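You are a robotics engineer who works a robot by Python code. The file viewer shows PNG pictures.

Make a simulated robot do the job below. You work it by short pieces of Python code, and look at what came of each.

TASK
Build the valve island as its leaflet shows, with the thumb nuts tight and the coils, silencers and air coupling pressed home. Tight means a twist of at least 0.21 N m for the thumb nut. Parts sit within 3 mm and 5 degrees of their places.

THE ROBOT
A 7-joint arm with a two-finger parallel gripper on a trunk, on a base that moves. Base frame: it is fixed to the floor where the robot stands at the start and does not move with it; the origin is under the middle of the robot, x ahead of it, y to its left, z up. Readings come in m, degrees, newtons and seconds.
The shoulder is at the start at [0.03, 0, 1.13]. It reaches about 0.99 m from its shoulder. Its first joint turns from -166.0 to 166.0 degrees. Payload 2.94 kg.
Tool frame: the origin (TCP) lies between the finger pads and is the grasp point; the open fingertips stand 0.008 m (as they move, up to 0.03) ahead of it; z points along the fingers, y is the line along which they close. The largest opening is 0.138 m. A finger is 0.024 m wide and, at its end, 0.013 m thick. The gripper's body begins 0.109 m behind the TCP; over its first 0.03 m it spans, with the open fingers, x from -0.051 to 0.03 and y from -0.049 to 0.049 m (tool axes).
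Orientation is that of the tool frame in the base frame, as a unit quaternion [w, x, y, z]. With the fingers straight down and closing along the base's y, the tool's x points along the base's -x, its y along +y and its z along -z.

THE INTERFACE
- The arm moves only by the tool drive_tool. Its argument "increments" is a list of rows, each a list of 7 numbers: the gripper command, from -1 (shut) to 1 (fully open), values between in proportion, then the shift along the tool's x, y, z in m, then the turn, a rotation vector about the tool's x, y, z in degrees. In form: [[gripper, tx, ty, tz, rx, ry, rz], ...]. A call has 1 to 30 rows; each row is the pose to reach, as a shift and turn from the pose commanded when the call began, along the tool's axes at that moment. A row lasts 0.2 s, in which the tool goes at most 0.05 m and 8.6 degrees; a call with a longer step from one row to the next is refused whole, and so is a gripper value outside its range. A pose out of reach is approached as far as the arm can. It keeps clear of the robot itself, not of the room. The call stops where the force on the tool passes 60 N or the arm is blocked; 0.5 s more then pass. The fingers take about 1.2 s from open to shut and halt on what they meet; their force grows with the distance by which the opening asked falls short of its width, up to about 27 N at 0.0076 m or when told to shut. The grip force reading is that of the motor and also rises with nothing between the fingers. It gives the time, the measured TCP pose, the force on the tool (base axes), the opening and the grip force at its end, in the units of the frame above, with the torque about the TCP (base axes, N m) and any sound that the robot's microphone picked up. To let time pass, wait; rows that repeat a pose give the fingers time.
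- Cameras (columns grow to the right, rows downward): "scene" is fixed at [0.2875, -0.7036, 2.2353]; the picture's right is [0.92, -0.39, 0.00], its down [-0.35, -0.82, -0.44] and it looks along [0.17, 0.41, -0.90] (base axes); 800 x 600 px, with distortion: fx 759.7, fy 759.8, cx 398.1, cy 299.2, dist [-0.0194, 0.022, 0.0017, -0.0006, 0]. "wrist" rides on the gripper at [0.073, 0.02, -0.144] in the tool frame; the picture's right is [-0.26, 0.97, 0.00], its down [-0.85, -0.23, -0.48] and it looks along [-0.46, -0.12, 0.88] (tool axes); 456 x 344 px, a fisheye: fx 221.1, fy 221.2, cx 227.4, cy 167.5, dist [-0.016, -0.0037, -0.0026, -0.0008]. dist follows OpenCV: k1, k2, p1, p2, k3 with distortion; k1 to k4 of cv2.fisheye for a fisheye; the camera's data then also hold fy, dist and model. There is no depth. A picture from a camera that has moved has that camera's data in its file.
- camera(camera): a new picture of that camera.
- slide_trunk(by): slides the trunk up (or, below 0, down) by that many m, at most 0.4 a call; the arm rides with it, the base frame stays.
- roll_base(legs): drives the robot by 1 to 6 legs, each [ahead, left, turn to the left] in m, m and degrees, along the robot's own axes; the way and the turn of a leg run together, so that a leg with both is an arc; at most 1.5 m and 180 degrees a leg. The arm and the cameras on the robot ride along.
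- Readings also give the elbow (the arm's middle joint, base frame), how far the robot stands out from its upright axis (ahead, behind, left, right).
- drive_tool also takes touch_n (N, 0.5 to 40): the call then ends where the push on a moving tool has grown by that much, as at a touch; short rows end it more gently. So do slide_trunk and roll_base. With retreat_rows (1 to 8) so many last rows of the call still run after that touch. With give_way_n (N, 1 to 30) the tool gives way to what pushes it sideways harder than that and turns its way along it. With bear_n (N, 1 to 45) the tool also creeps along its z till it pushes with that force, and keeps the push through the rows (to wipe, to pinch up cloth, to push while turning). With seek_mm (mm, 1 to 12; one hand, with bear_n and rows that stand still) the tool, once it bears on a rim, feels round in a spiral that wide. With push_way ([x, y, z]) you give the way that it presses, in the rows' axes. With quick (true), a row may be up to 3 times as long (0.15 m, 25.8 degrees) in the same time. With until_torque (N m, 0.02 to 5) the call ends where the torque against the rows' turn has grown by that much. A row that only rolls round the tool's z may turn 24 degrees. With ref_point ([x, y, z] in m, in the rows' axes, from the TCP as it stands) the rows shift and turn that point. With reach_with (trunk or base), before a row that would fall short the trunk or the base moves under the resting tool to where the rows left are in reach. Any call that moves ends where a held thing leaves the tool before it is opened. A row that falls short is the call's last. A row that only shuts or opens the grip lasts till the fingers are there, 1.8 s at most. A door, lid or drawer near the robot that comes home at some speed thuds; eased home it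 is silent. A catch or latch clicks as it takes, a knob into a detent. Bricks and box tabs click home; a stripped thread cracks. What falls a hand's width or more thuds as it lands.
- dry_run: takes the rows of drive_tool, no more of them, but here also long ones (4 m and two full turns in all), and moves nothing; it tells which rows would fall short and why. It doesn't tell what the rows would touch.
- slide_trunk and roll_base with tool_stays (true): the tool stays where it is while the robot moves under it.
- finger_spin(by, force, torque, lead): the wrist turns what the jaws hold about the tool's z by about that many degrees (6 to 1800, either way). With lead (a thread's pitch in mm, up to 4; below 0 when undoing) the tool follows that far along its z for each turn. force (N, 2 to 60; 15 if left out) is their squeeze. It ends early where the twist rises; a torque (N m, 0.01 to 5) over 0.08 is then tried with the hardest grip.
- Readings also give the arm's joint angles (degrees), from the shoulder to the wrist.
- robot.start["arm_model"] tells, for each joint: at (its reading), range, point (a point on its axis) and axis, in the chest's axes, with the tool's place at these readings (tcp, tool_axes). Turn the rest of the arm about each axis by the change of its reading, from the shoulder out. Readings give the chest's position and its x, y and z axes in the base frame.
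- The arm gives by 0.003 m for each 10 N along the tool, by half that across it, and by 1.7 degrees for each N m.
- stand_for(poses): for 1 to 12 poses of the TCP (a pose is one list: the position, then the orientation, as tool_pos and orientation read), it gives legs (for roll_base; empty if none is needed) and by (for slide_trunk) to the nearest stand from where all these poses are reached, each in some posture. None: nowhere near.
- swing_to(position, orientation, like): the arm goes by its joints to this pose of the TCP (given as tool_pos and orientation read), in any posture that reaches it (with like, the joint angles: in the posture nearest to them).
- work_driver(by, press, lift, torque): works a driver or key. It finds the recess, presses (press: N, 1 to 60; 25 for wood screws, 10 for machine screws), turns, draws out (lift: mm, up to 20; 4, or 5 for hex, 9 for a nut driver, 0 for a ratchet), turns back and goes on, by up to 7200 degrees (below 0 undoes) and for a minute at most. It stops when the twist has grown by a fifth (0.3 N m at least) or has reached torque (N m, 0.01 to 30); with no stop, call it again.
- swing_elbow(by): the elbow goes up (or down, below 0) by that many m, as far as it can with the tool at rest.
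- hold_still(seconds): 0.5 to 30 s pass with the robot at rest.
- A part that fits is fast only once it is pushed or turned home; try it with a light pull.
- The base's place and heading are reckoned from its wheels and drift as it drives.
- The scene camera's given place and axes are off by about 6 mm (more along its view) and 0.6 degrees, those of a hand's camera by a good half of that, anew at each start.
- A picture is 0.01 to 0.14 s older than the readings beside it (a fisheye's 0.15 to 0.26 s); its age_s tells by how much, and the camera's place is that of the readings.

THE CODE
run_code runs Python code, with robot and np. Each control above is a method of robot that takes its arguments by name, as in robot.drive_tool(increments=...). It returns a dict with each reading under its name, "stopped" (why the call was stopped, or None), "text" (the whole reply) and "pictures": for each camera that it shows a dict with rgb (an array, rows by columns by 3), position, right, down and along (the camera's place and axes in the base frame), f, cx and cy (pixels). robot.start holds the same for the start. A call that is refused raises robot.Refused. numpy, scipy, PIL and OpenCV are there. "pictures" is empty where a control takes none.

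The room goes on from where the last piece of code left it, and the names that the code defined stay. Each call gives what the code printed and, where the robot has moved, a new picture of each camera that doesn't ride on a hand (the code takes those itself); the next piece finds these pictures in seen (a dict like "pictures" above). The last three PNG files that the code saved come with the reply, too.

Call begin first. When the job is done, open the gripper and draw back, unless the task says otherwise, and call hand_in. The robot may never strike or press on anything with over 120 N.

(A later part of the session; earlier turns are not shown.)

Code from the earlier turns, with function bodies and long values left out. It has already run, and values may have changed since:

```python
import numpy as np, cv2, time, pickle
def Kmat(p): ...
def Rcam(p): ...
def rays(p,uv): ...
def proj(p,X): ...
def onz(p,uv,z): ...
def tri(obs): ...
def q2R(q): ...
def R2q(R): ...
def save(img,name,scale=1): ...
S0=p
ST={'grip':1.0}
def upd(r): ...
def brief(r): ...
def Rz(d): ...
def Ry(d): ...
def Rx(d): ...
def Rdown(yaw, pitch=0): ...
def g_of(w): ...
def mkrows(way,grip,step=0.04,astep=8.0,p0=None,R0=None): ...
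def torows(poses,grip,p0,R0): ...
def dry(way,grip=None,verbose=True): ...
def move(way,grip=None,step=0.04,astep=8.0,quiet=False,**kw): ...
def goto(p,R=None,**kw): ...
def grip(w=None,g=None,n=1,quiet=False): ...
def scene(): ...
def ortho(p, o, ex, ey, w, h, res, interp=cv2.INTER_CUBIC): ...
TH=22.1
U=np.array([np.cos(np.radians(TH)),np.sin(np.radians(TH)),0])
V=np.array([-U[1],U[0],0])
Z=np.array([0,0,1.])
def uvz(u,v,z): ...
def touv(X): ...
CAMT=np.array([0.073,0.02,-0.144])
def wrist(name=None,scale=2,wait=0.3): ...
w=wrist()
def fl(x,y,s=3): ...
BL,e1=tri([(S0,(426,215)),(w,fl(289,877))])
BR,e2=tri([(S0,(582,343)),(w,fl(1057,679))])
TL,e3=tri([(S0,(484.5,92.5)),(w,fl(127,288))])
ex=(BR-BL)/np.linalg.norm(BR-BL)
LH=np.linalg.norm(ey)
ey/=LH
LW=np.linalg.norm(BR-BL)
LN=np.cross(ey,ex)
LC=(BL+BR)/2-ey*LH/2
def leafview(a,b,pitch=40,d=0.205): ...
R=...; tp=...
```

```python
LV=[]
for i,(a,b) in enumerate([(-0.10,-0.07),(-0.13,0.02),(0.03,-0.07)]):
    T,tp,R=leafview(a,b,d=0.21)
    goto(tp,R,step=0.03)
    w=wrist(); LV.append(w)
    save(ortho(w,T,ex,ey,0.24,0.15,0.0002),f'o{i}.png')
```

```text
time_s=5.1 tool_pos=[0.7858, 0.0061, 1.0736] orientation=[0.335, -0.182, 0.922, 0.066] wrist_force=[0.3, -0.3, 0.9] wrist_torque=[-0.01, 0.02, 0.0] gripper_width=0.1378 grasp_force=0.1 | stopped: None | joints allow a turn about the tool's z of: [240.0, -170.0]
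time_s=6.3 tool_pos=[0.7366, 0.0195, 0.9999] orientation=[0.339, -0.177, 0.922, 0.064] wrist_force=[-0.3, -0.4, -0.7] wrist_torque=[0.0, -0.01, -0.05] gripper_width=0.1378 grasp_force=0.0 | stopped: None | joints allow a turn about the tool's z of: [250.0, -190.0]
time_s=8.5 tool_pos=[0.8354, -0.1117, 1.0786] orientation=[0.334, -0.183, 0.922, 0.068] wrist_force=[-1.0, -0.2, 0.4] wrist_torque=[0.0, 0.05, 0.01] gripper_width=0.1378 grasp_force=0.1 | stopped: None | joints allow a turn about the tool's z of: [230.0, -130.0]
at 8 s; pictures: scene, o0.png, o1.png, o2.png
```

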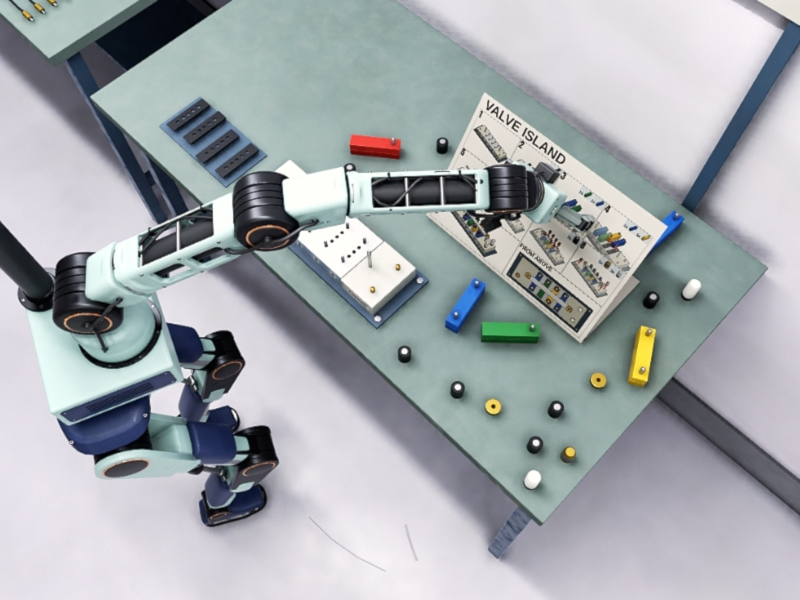

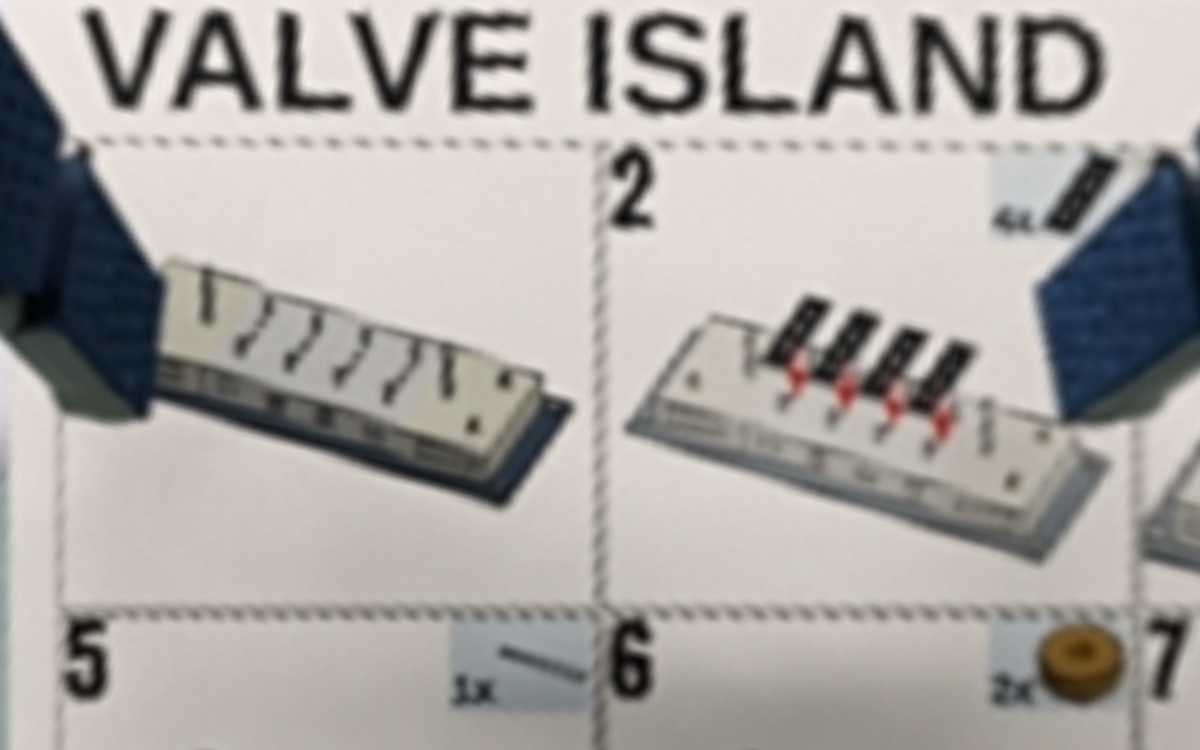

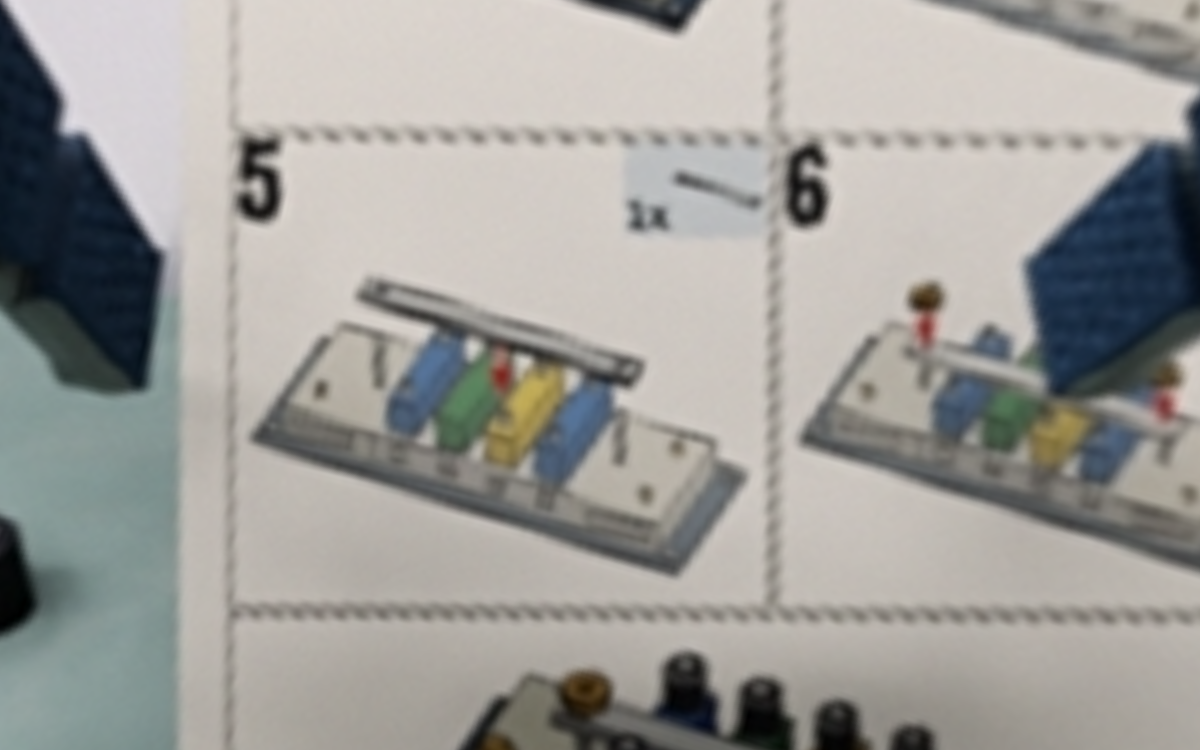

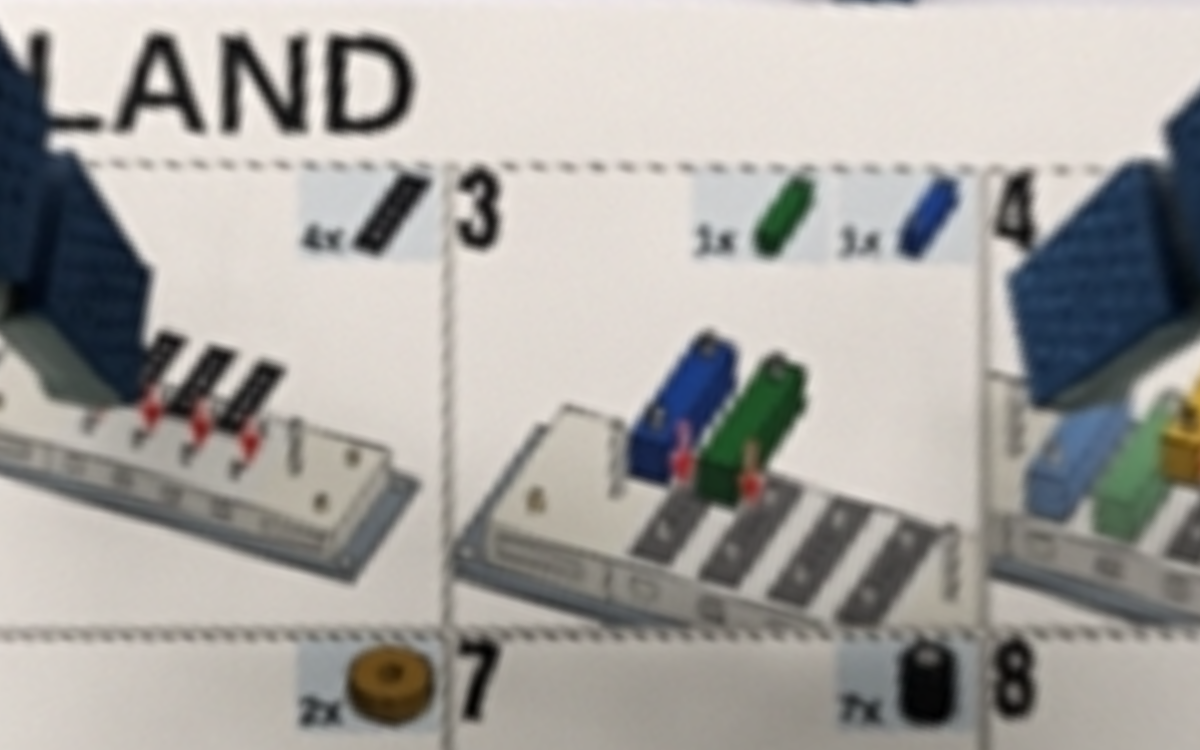

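```python
def leafview(a,b,pitch=40,d=0.205,yaw=TH):
    T=LC+ex*a+ey*b
    R=Rdown(yaw,pitch)
    view=R@np.array([-0.40,-0.12,0.9]); view/=np.linalg.norm(view)
    cam=T-view*d/(-view@LN)
    tp=cam-R@CAMT
    return T,tp,R
for i,(a,b,yaw,pit,d) in enumerate([(0.14,-0.06,TH-12,50,0.225),(0.14,0.02,TH-12,48,0.225),(0.10,0.10,TH,35,0.21)]):
    T,tp,R=leafview(a,b,pit,d,yaw)
    cl=min((tp+R@np.array([x,y,0.01])-LC)@LN for x in(-.012,.012) for y in (-.085,.085))
    print(touv(tp),'clear',cl)
    t=dry([(tp,R)])
    if 'every row' in t['text'] and cl>0.025:
        goto(tp,R,step=0.03)
        w=wrist(); LV.append(w)
        save(ortho(w,T,ex,ey,0.24,0.15,0.0002),f'o{i}.png')
```

```text
[ 0.697  -0.5087  1.0709] clear 0.05002116969804755
every row is in reach
time_s=9.7 tool_pos=[0.8365, -0.2074, 1.0707] orientation=[0.422, -0.079, 0.902, 0.038] wrist_force=[0.2, 0.1, 0.2] wrist_torque=[-0.02, 0.0, -0.01] gripper_width=0.1378 grasp_force=0.0 | stopped: None | joints allow a turn about the tool's z of: [240.0, -160.0]
[ 0.6603 -0.5102  1.0033] clear 0.048144434268156316
every row is in reach
time_s=10.8 tool_pos=[0.8048, -0.2213, 1.0039] orientation=[0.406, -0.081, 0.91, 0.033] wrist_force=[0.1, 0.1, 0.2] wrist_torque=[0.05, 0.01, 0.03] gripper_width=0.1378 grasp_force=0.0 | stopped: None | joints allow a turn about the tool's z of: [250.0, -160.0]
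[ 0.6512 -0.489   0.9336] clear 0.03364096719711448
every row is in reach
time_s=11.8 tool_pos=[0.7879, -0.2096, 0.9337] orientation=[0.296, -0.182, 0.936, 0.06] wrist_force=[0.0, 0.1, 1.2] wrist_torque=[0.04, 0.01, 0.02] gripper_width=0.1378 grasp_force=0.0 | stopped: None | joints allow a turn about the tool's z of: [250.0, -130.0]
at 12 s; pictures: scene, o0.png, o1.png, o2.png
```

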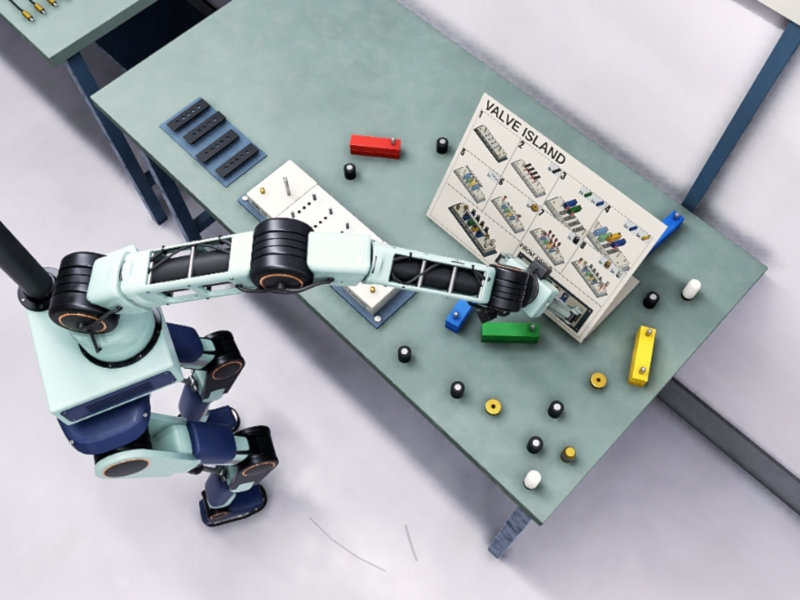

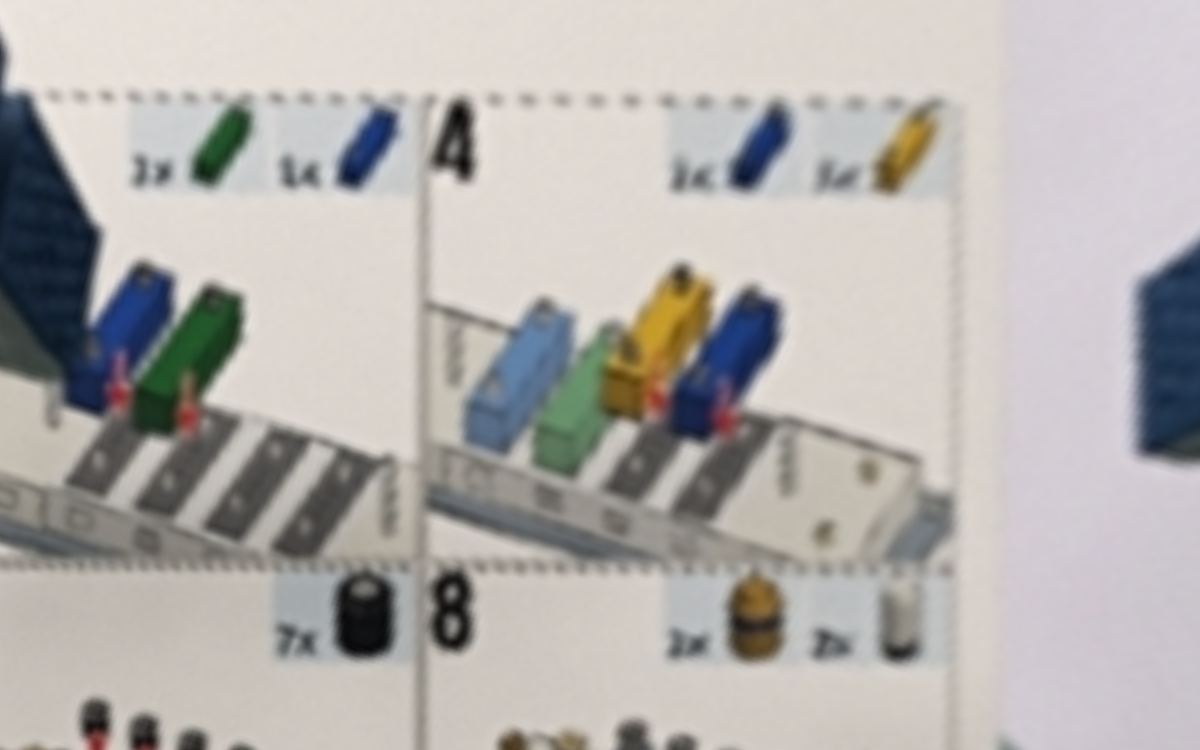

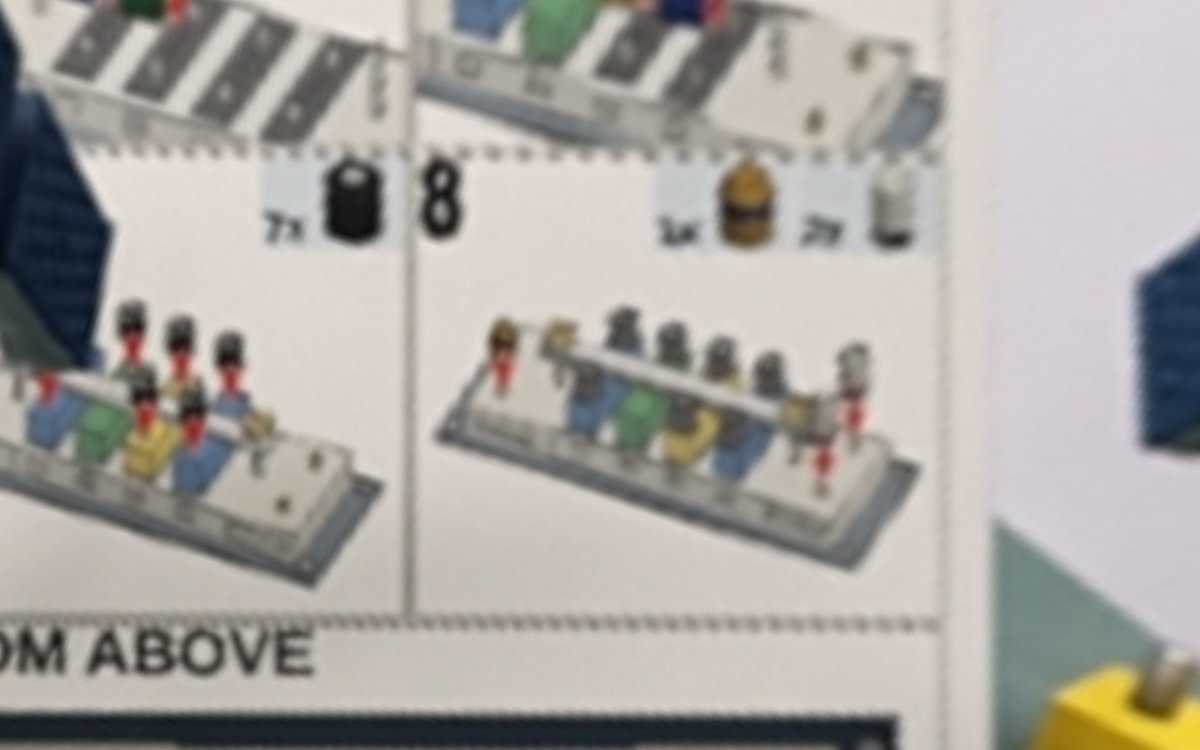

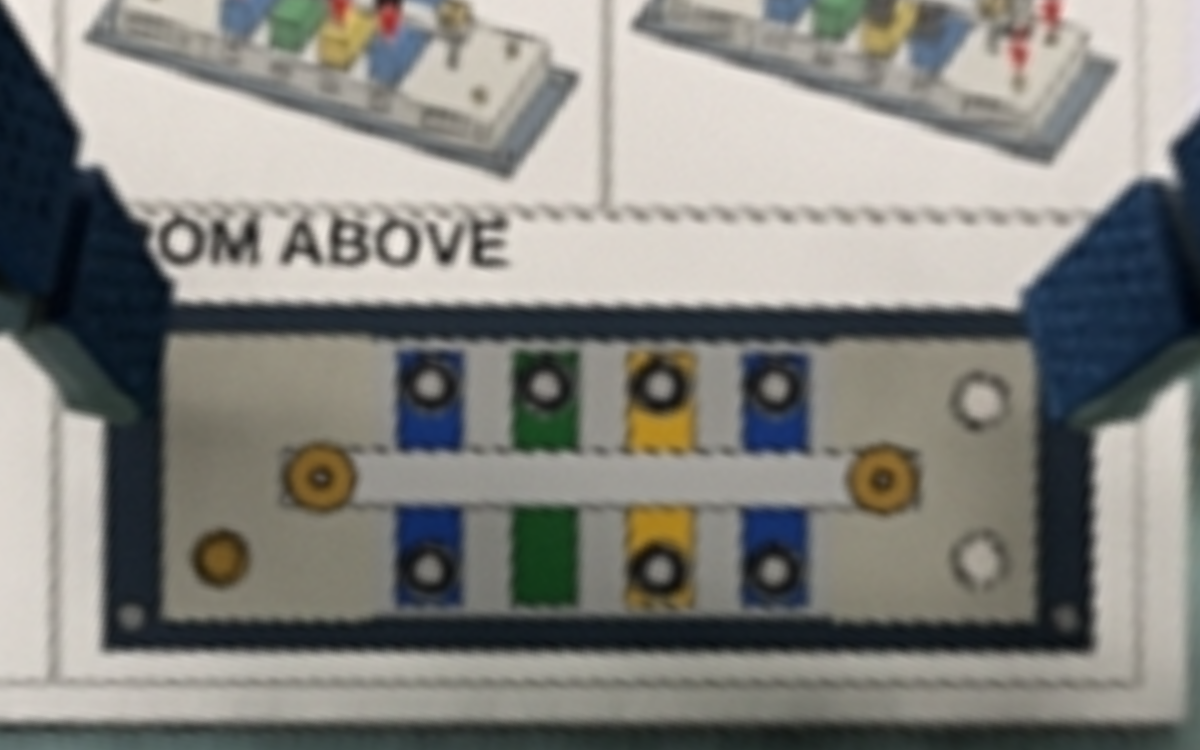

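```python
T,tp,R=leafview(-0.09,0.10,35,0.215)
goto(tp,R,step=0.03); w=wrist(); LV.append(w); save(ortho(w,T,ex,ey,0.24,0.15,0.0002),'o0.png')
way=[(uvz(0.60,-0.3,1.05),Rdown(TH,30)),(uvz(0.62,-0.3,1.3),Rdown(TH,30)),(uvz(0.80,-0.25,1.35),Rdown(TH-10,35))]
t=dry(way)
if 'every row' in t['text']:
    move(way); w=wrist(); save(w['rgb'][::-1,::-1],'w.png',3)
```

```text
time_s=13.6 tool_pos=[0.7138, -0.0344, 0.9317] orientation=[0.294, -0.183, 0.936, 0.057] wrist_force=[0.2, 0.0, -0.6] wrist_torque=[-0.04, -0.02, 0.0] gripper_width=0.1378 grasp_force=0.0 | stopped: None | joints allow a turn about the tool's z of: [260.0, -180.0]
would fall short: row 6, 7 (row 6: the arm is stretched; short by 0.026 m and 1.0 degrees; no clear posture reaches the last pose from here; it does with the base 0.2 m ahead and 0.0 to the left; it does with the tool turned by [6.0, -29.0, 0.0] degrees about the base axes; with reach_with the robot looks for a place from which the rows are in reach)
at 14 s; pictures: scene, o0.png
```

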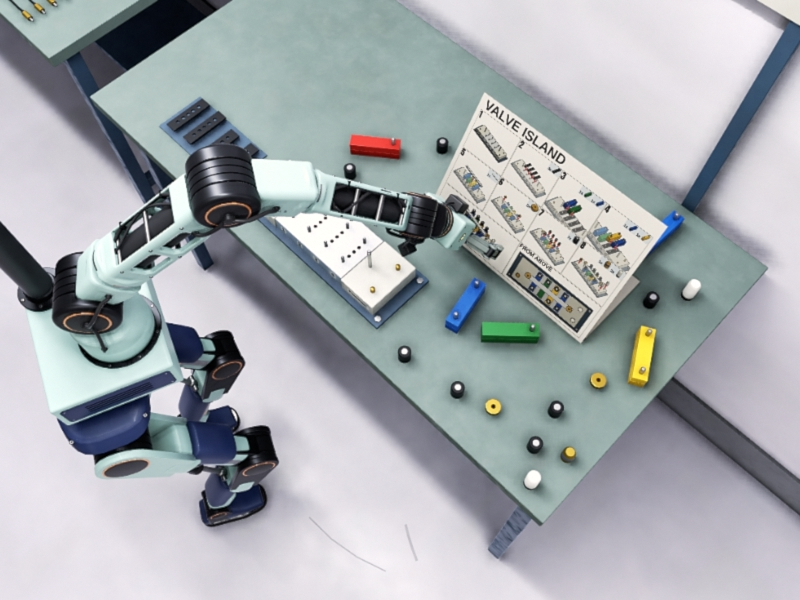

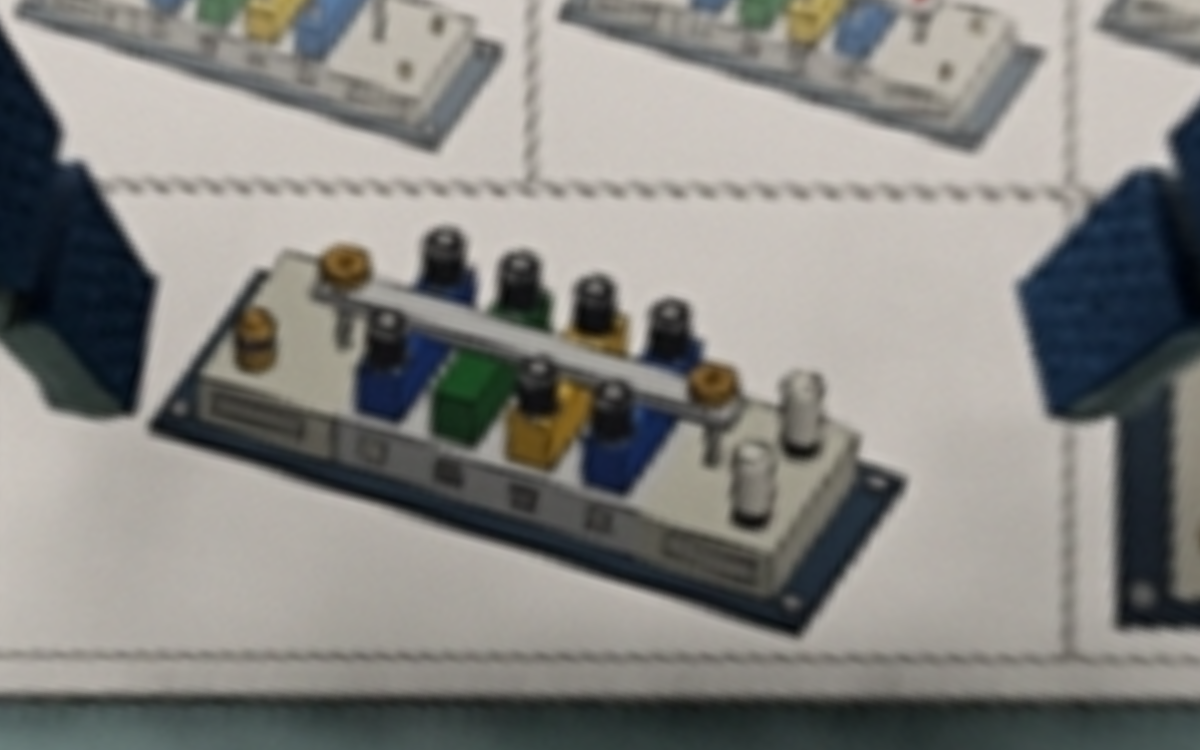

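```python
way=[(uvz(0.60,-0.25,1.05),Rdown(TH,30)),(uvz(0.62,-0.05,1.2),Rdown(TH,30)),(uvz(0.85,-0.04,1.2),Rdown(TH-35,40))]
t=dry(way)
if 'every row' in t['text']:
    move(way); w=wrist(); save(w['rgb'][::-1,::-1],'w.png',3)
```

```text
would fall short: row 8 (row 8: the arm is stretched; short by 0.024 m and 4.0 degrees; the last pose is in reach with the trunk moved by 0.1 m; with reach_with the robot looks for a place from which the rows are in reach)
at 14 s; pictures: scene
```

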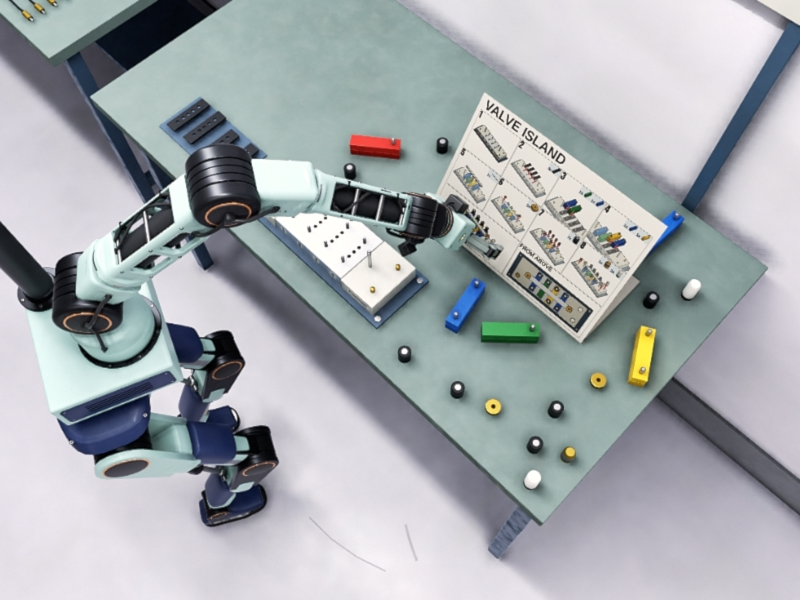

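```python
def Rzx(z,x):
    z=np.array(z,float); z/=np.linalg.norm(z); x=np.array(x,float); x=x-z*(x@z); x/=np.linalg.norm(x)
    return np.stack([x,np.cross(z,x),z],1)
R=Rzx(U*0.8-Z*0.5-V*0.2,V+Z*0.4)
way=[(uvz(0.60,-0.25,1.05),Rdown(TH,30)),(uvz(0.65,-0.02,1.2),Rdown(TH,40)),(uvz(0.75,-0.02,1.2),R),(uvz(0.93,-0.02,1.15),R)]
t=dry(way)
if 'every row' in t['text']:
    move(way); w=wrist(); save(w['rgb'][::-1,::-1],'w.png',3)
```

```text
every row is in reach
time_s=20.7 tool_pos=[0.871, 0.3328, 1.1494] orientation=[0.278, 0.638, 0.592, 0.406] wrist_force=[0.0, -0.7, -0.3] wrist_torque=[0.02, -0.02, -0.01] gripper_width=0.1378 grasp_force=0.1 | stopped: None | joints allow a turn about the tool's z of: [60.0, -320.0]
at 21 s; pictures: scene, w.png
```

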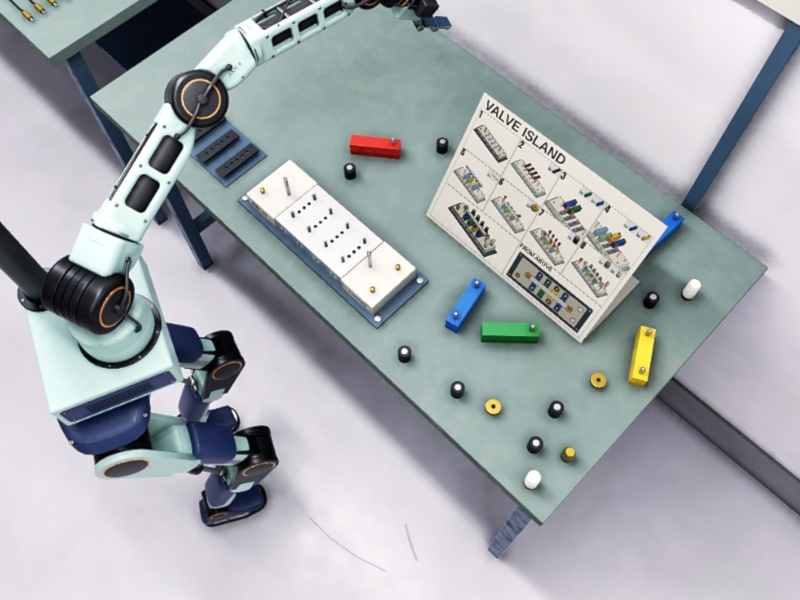

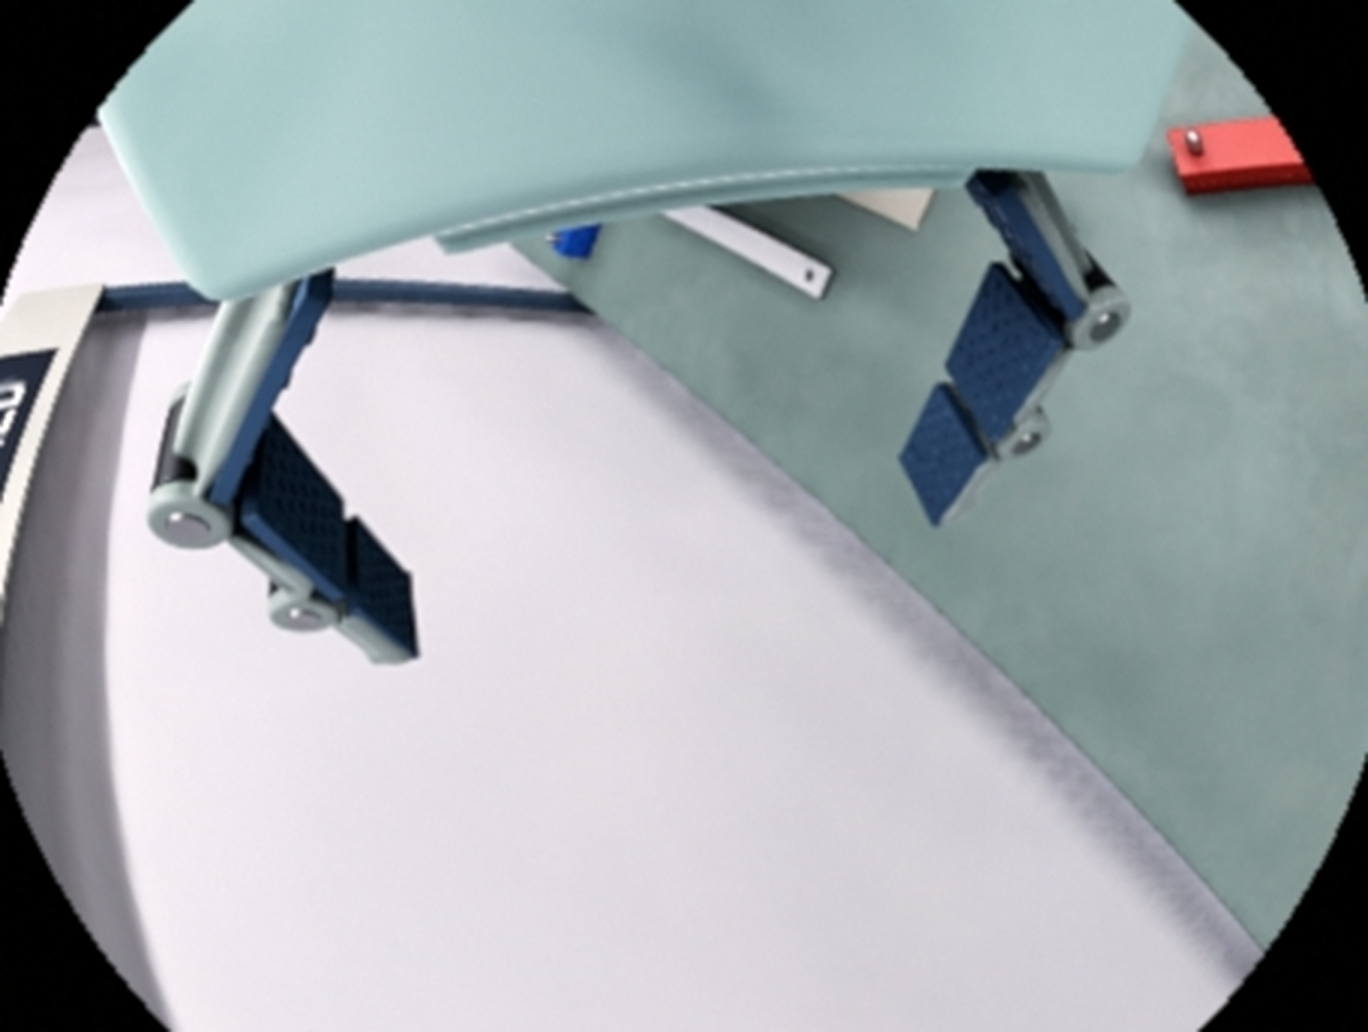

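```python
WB0=w
print(touv(onz(w,[fl(810,274),fl(670,212),fl(575,245),fl(917,230),fl(600,320),fl(1260,950)],0.85)))
R=Rzx(U*0.8-Z*0.35-V*0.45,Z+V*0.3)
way=[(uvz(0.93,-0.04,1.18),R)]
t=dry(way)
if 'every row' in t['text']:
    move(way); w=wrist(); save(w['rgb'][::-1,::-1],'w.png',3)
```

```text
[[ 0.9066 -0.2616  0.85  ]
 [ 0.9151 -0.453   0.85  ]
 [ 1.0004 -0.6054  0.85  ]
 [ 0.839  -0.1893  0.85  ]
 [ 1.0577 -0.5077  0.85  ]
 [ 1.0552  0.3218  0.85  ]]
would fall short: row 4 (row 4: joint 7 at its end (1 is at the shoulder); short by 0.007 m and 13.0 degrees; another posture of the arm reaches the last pose; with reach_with the robot looks for a place from which the rows are in reach)
at 21 s; pictures: scene
```

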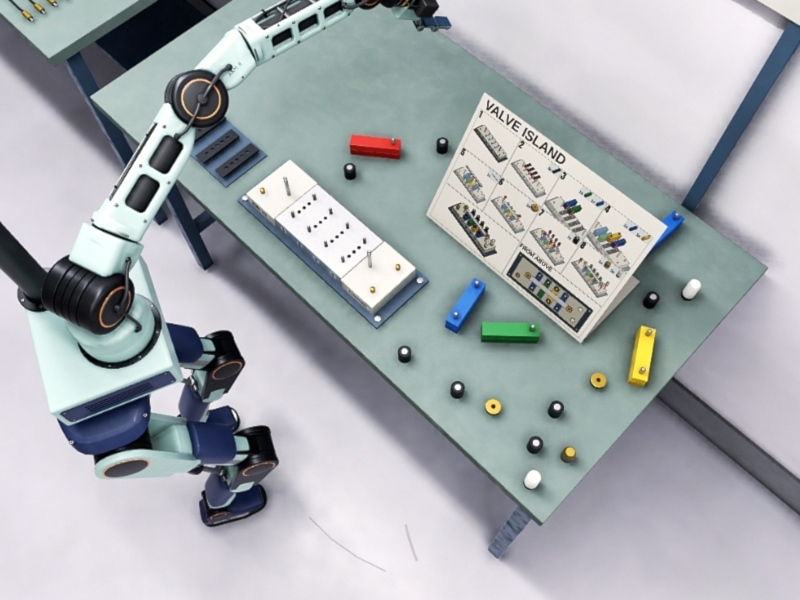

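```python
for zz,xx in [((0.75,-0.5,-0.35),(0.5,0.8)),((0.75,-0.5,-0.35),(0.8,0.7)),((0.8,-0.4,-0.4),(0.8,0.7))]:
    R=Rzx(uvz(*zz),V*xx[0]+Z*xx[1])
    way=[(uvz(0.93,-0.04,1.18),R)]
    t=dry(way)
    if 'every row' in t['text']:
        move(way); w=wrist(); save(w['rgb'][::-1,::-1],'w.png',3); break
```

```text
would fall short: row 3 (row 3: joint 7 at its end (1 is at the shoulder); short by 0.007 m and 10.0 degrees; another posture of the arm reaches the last pose; with reach_with the robot looks for a place from which the rows are in reach)
every row is in reach
time_s=23.9 tool_pos=[0.8748, 0.3098, 1.1801] orientation=[0.306, 0.769, 0.295, 0.478] wrist_force=[-0.2, 0.1, 1.2] wrist_torque=[0.02, -0.01, 0.02] gripper_width=0.1378 grasp_force=0.0 | stopped: None | joints allow a turn about the tool's z of: [0.0, -350.0]
at 24 s; pictures: scene, w.png
```

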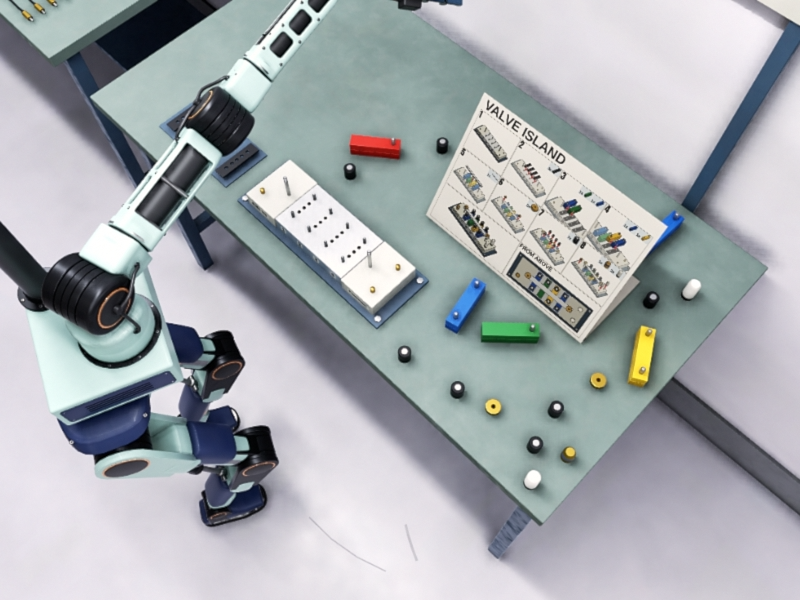

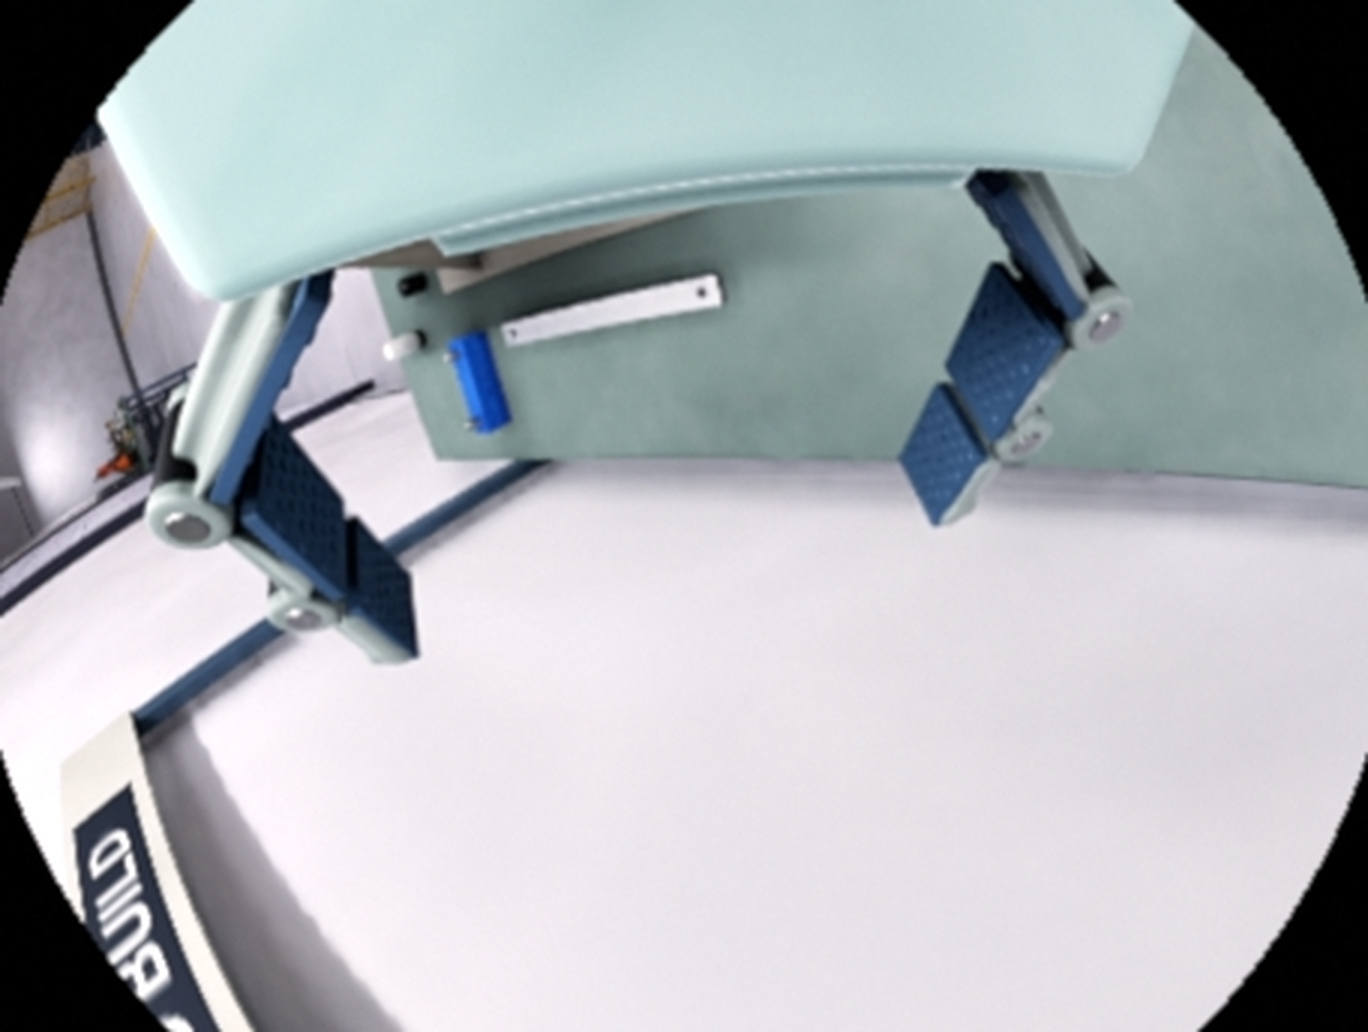

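```python
WB1=w
print(touv(onz(w,[fl(701,293),fl(513,334),fl(468,335),fl(490,432),fl(445,293),fl(438,460)],0.85)))
R1=Rzx(U*0.8-Z*0.5-V*0.2,V+Z*0.4)
way=[(uvz(0.85,-0.02,1.18),R1),(uvz(0.72,-0.02,1.2),R1),(uvz(0.62,-0.02,1.2),Rdown(TH,40)),(uvz(0.50,-0.07,1.05),Rdown(TH,0))]
t=dry(way)
if 'every row' in t['text']:
    move(way); w=wrist(); save(w['rgb'][::-1,::-1],'w.png',3); print(ST['r']['joint angles'])
```

```text
[[ 0.9054 -0.264   0.85  ]
 [ 0.9053 -0.5173  0.85  ]
 [ 0.8927 -0.601   0.85  ]
 [ 1.0158 -0.6247  0.85  ]
 [ 0.8356 -0.6203  0.85  ]
 [ 1.0519 -0.7823  0.85  ]]
every row is in reach
time_s=30.6 tool_pos=[0.4888, 0.1209, 1.0488] orientation=[0.001, -0.191, 0.982, 0.002] wrist_force=[-0.3, 0.4, 0.1] wrist_torque=[-0.01, -0.01, -0.03] gripper_width=0.1378 grasp_force=0.0 | stopped: None | joints allow a turn about the tool's z of: [230.0, -150.0]
[-67.2, 69.7, -101.8, 99.3, 68.1, 97.7, -57.7]
at 31 s; pictures: scene, w.png
```

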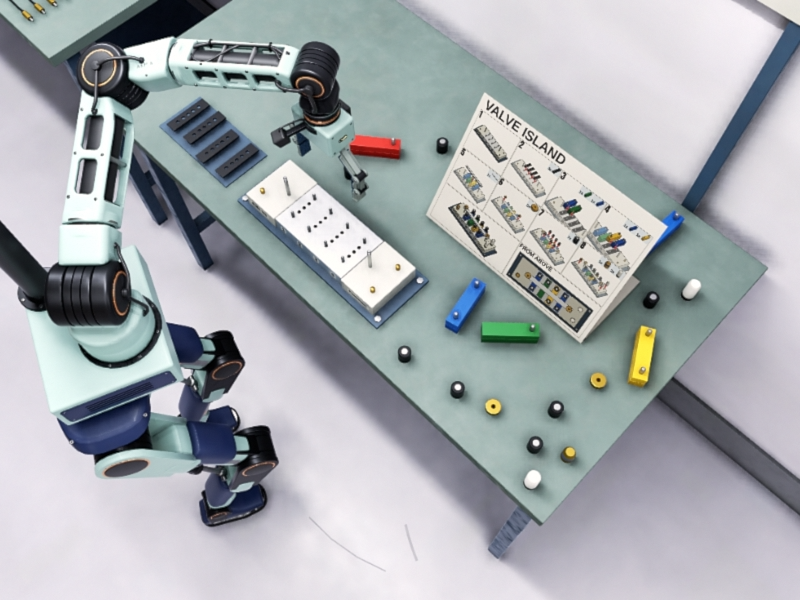

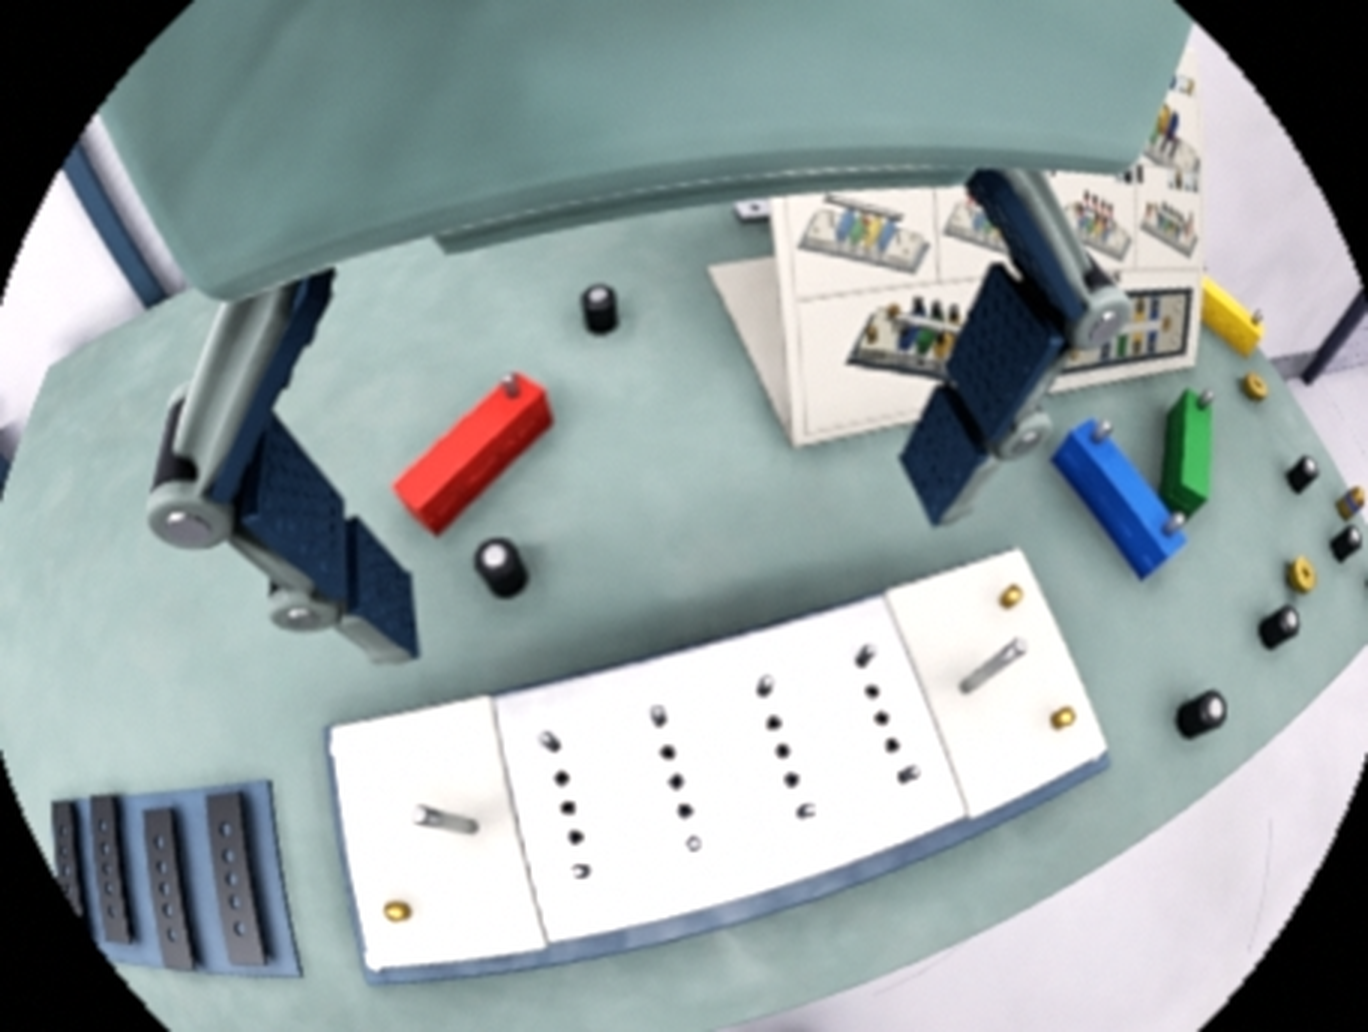

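```python
r=upd(robot.swing_elbow(by=0.3)); brief(r); print(r['joint angles'],r['elbow'])
MC=uvz(0.49,-0.07,0.875)
def lookpose(T,yaw,pitch,d,roll=0,view=(-0.30,-0.12,0.95)):
    R=Rdown(yaw,pitch)@Rx(roll)
    v=R@np.array(view); v/=np.linalg.norm(v)
    cam=T-v*d
    return cam-R@CAMT,R
CAL=[]
for (yaw,pitch,d,roll) in [(TH,0,0.27,0),(TH,-15,0.27,0),(TH,20,0.27,0),(TH+45,0,0.27,0),(TH+90,0,0.27,0),(TH+90,-15,0.33,0),(TH,0,0.36,10),(TH-45,0,0.27,0),(TH-90,0,0.27,0),(TH-90,-15,0.3,0)]:
    tp,R=lookpose(MC,yaw,pitch,d,roll)
    t=dry([(tp,R)],verbose=False)
    print(yaw,pitch,touv(tp),t['text'][:100])
    if 'every row' in t['text'] and tp[2]>0.975:
        goto(tp,R,quiet=True); upd(robot.hold_still(seconds=0.5)); CAL.append(wrist())
def sheet(imgs,name,cols=3,scale=1):
    h,w_=imgs[0].shape[:2]; rows=(len(imgs)+cols-1)//cols
    S=np.zeros((rows*h,cols*w_,3),np.uint8)
    for i,im in enumerate(imgs): S[(i//cols)*h:(i//cols+1)*h,(i%cols)*w_:(i%cols+1)*w_]=im
    save(S,name,scale)
sheet([c['rgb'][::-1,::-1] for c in CAL],'sheet.png')
```

```text
time_s=33.4 tool_pos=[0.4893, 0.1211, 1.0485] orientation=[-0.001, -0.191, 0.982, 0.001] wrist_force=[-0.3, -0.6, 0.2] wrist_torque=[0.0, -0.02, -0.01] gripper_width=0.1378 grasp_force=0.1 | stopped: None | out of reach, approached as far as the arm can: row 1
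[-26.5, 20.0, -14.7, 98.8, 5.8, 62.1, -12.1] [0.1713, 0.0628, 1.4545]
22.1 0 [ 0.4823 -0.0577  0.9866] every row is in reach
22.1 -15 [ 0.5114 -0.0577  0.9848] every row is in reach
22.1 20 [ 0.4446 -0.0577  0.9772] every row is in reach
67.1 0 [ 0.4759 -0.0668  0.9866] every row is in reach
112.1 0 [ 0.4777 -0.0777  0.9866] every row is in reach
112.1 -15 [ 0.4705 -0.0512  1.0443] every row is in reach
22.1 0 [ 0.4554 -0.0131  1.0648] every row is in reach
-22.9 0 [ 0.4932 -0.0559  0.9866] every row is in reach
-67.9 0 [ 0.5023 -0.0623  0.9866] every row is in reach
-67.9 -15 [ 0.5059 -0.0901  1.0146] every row is in reach
at 53 s; pictures: scene, sheet.png
```

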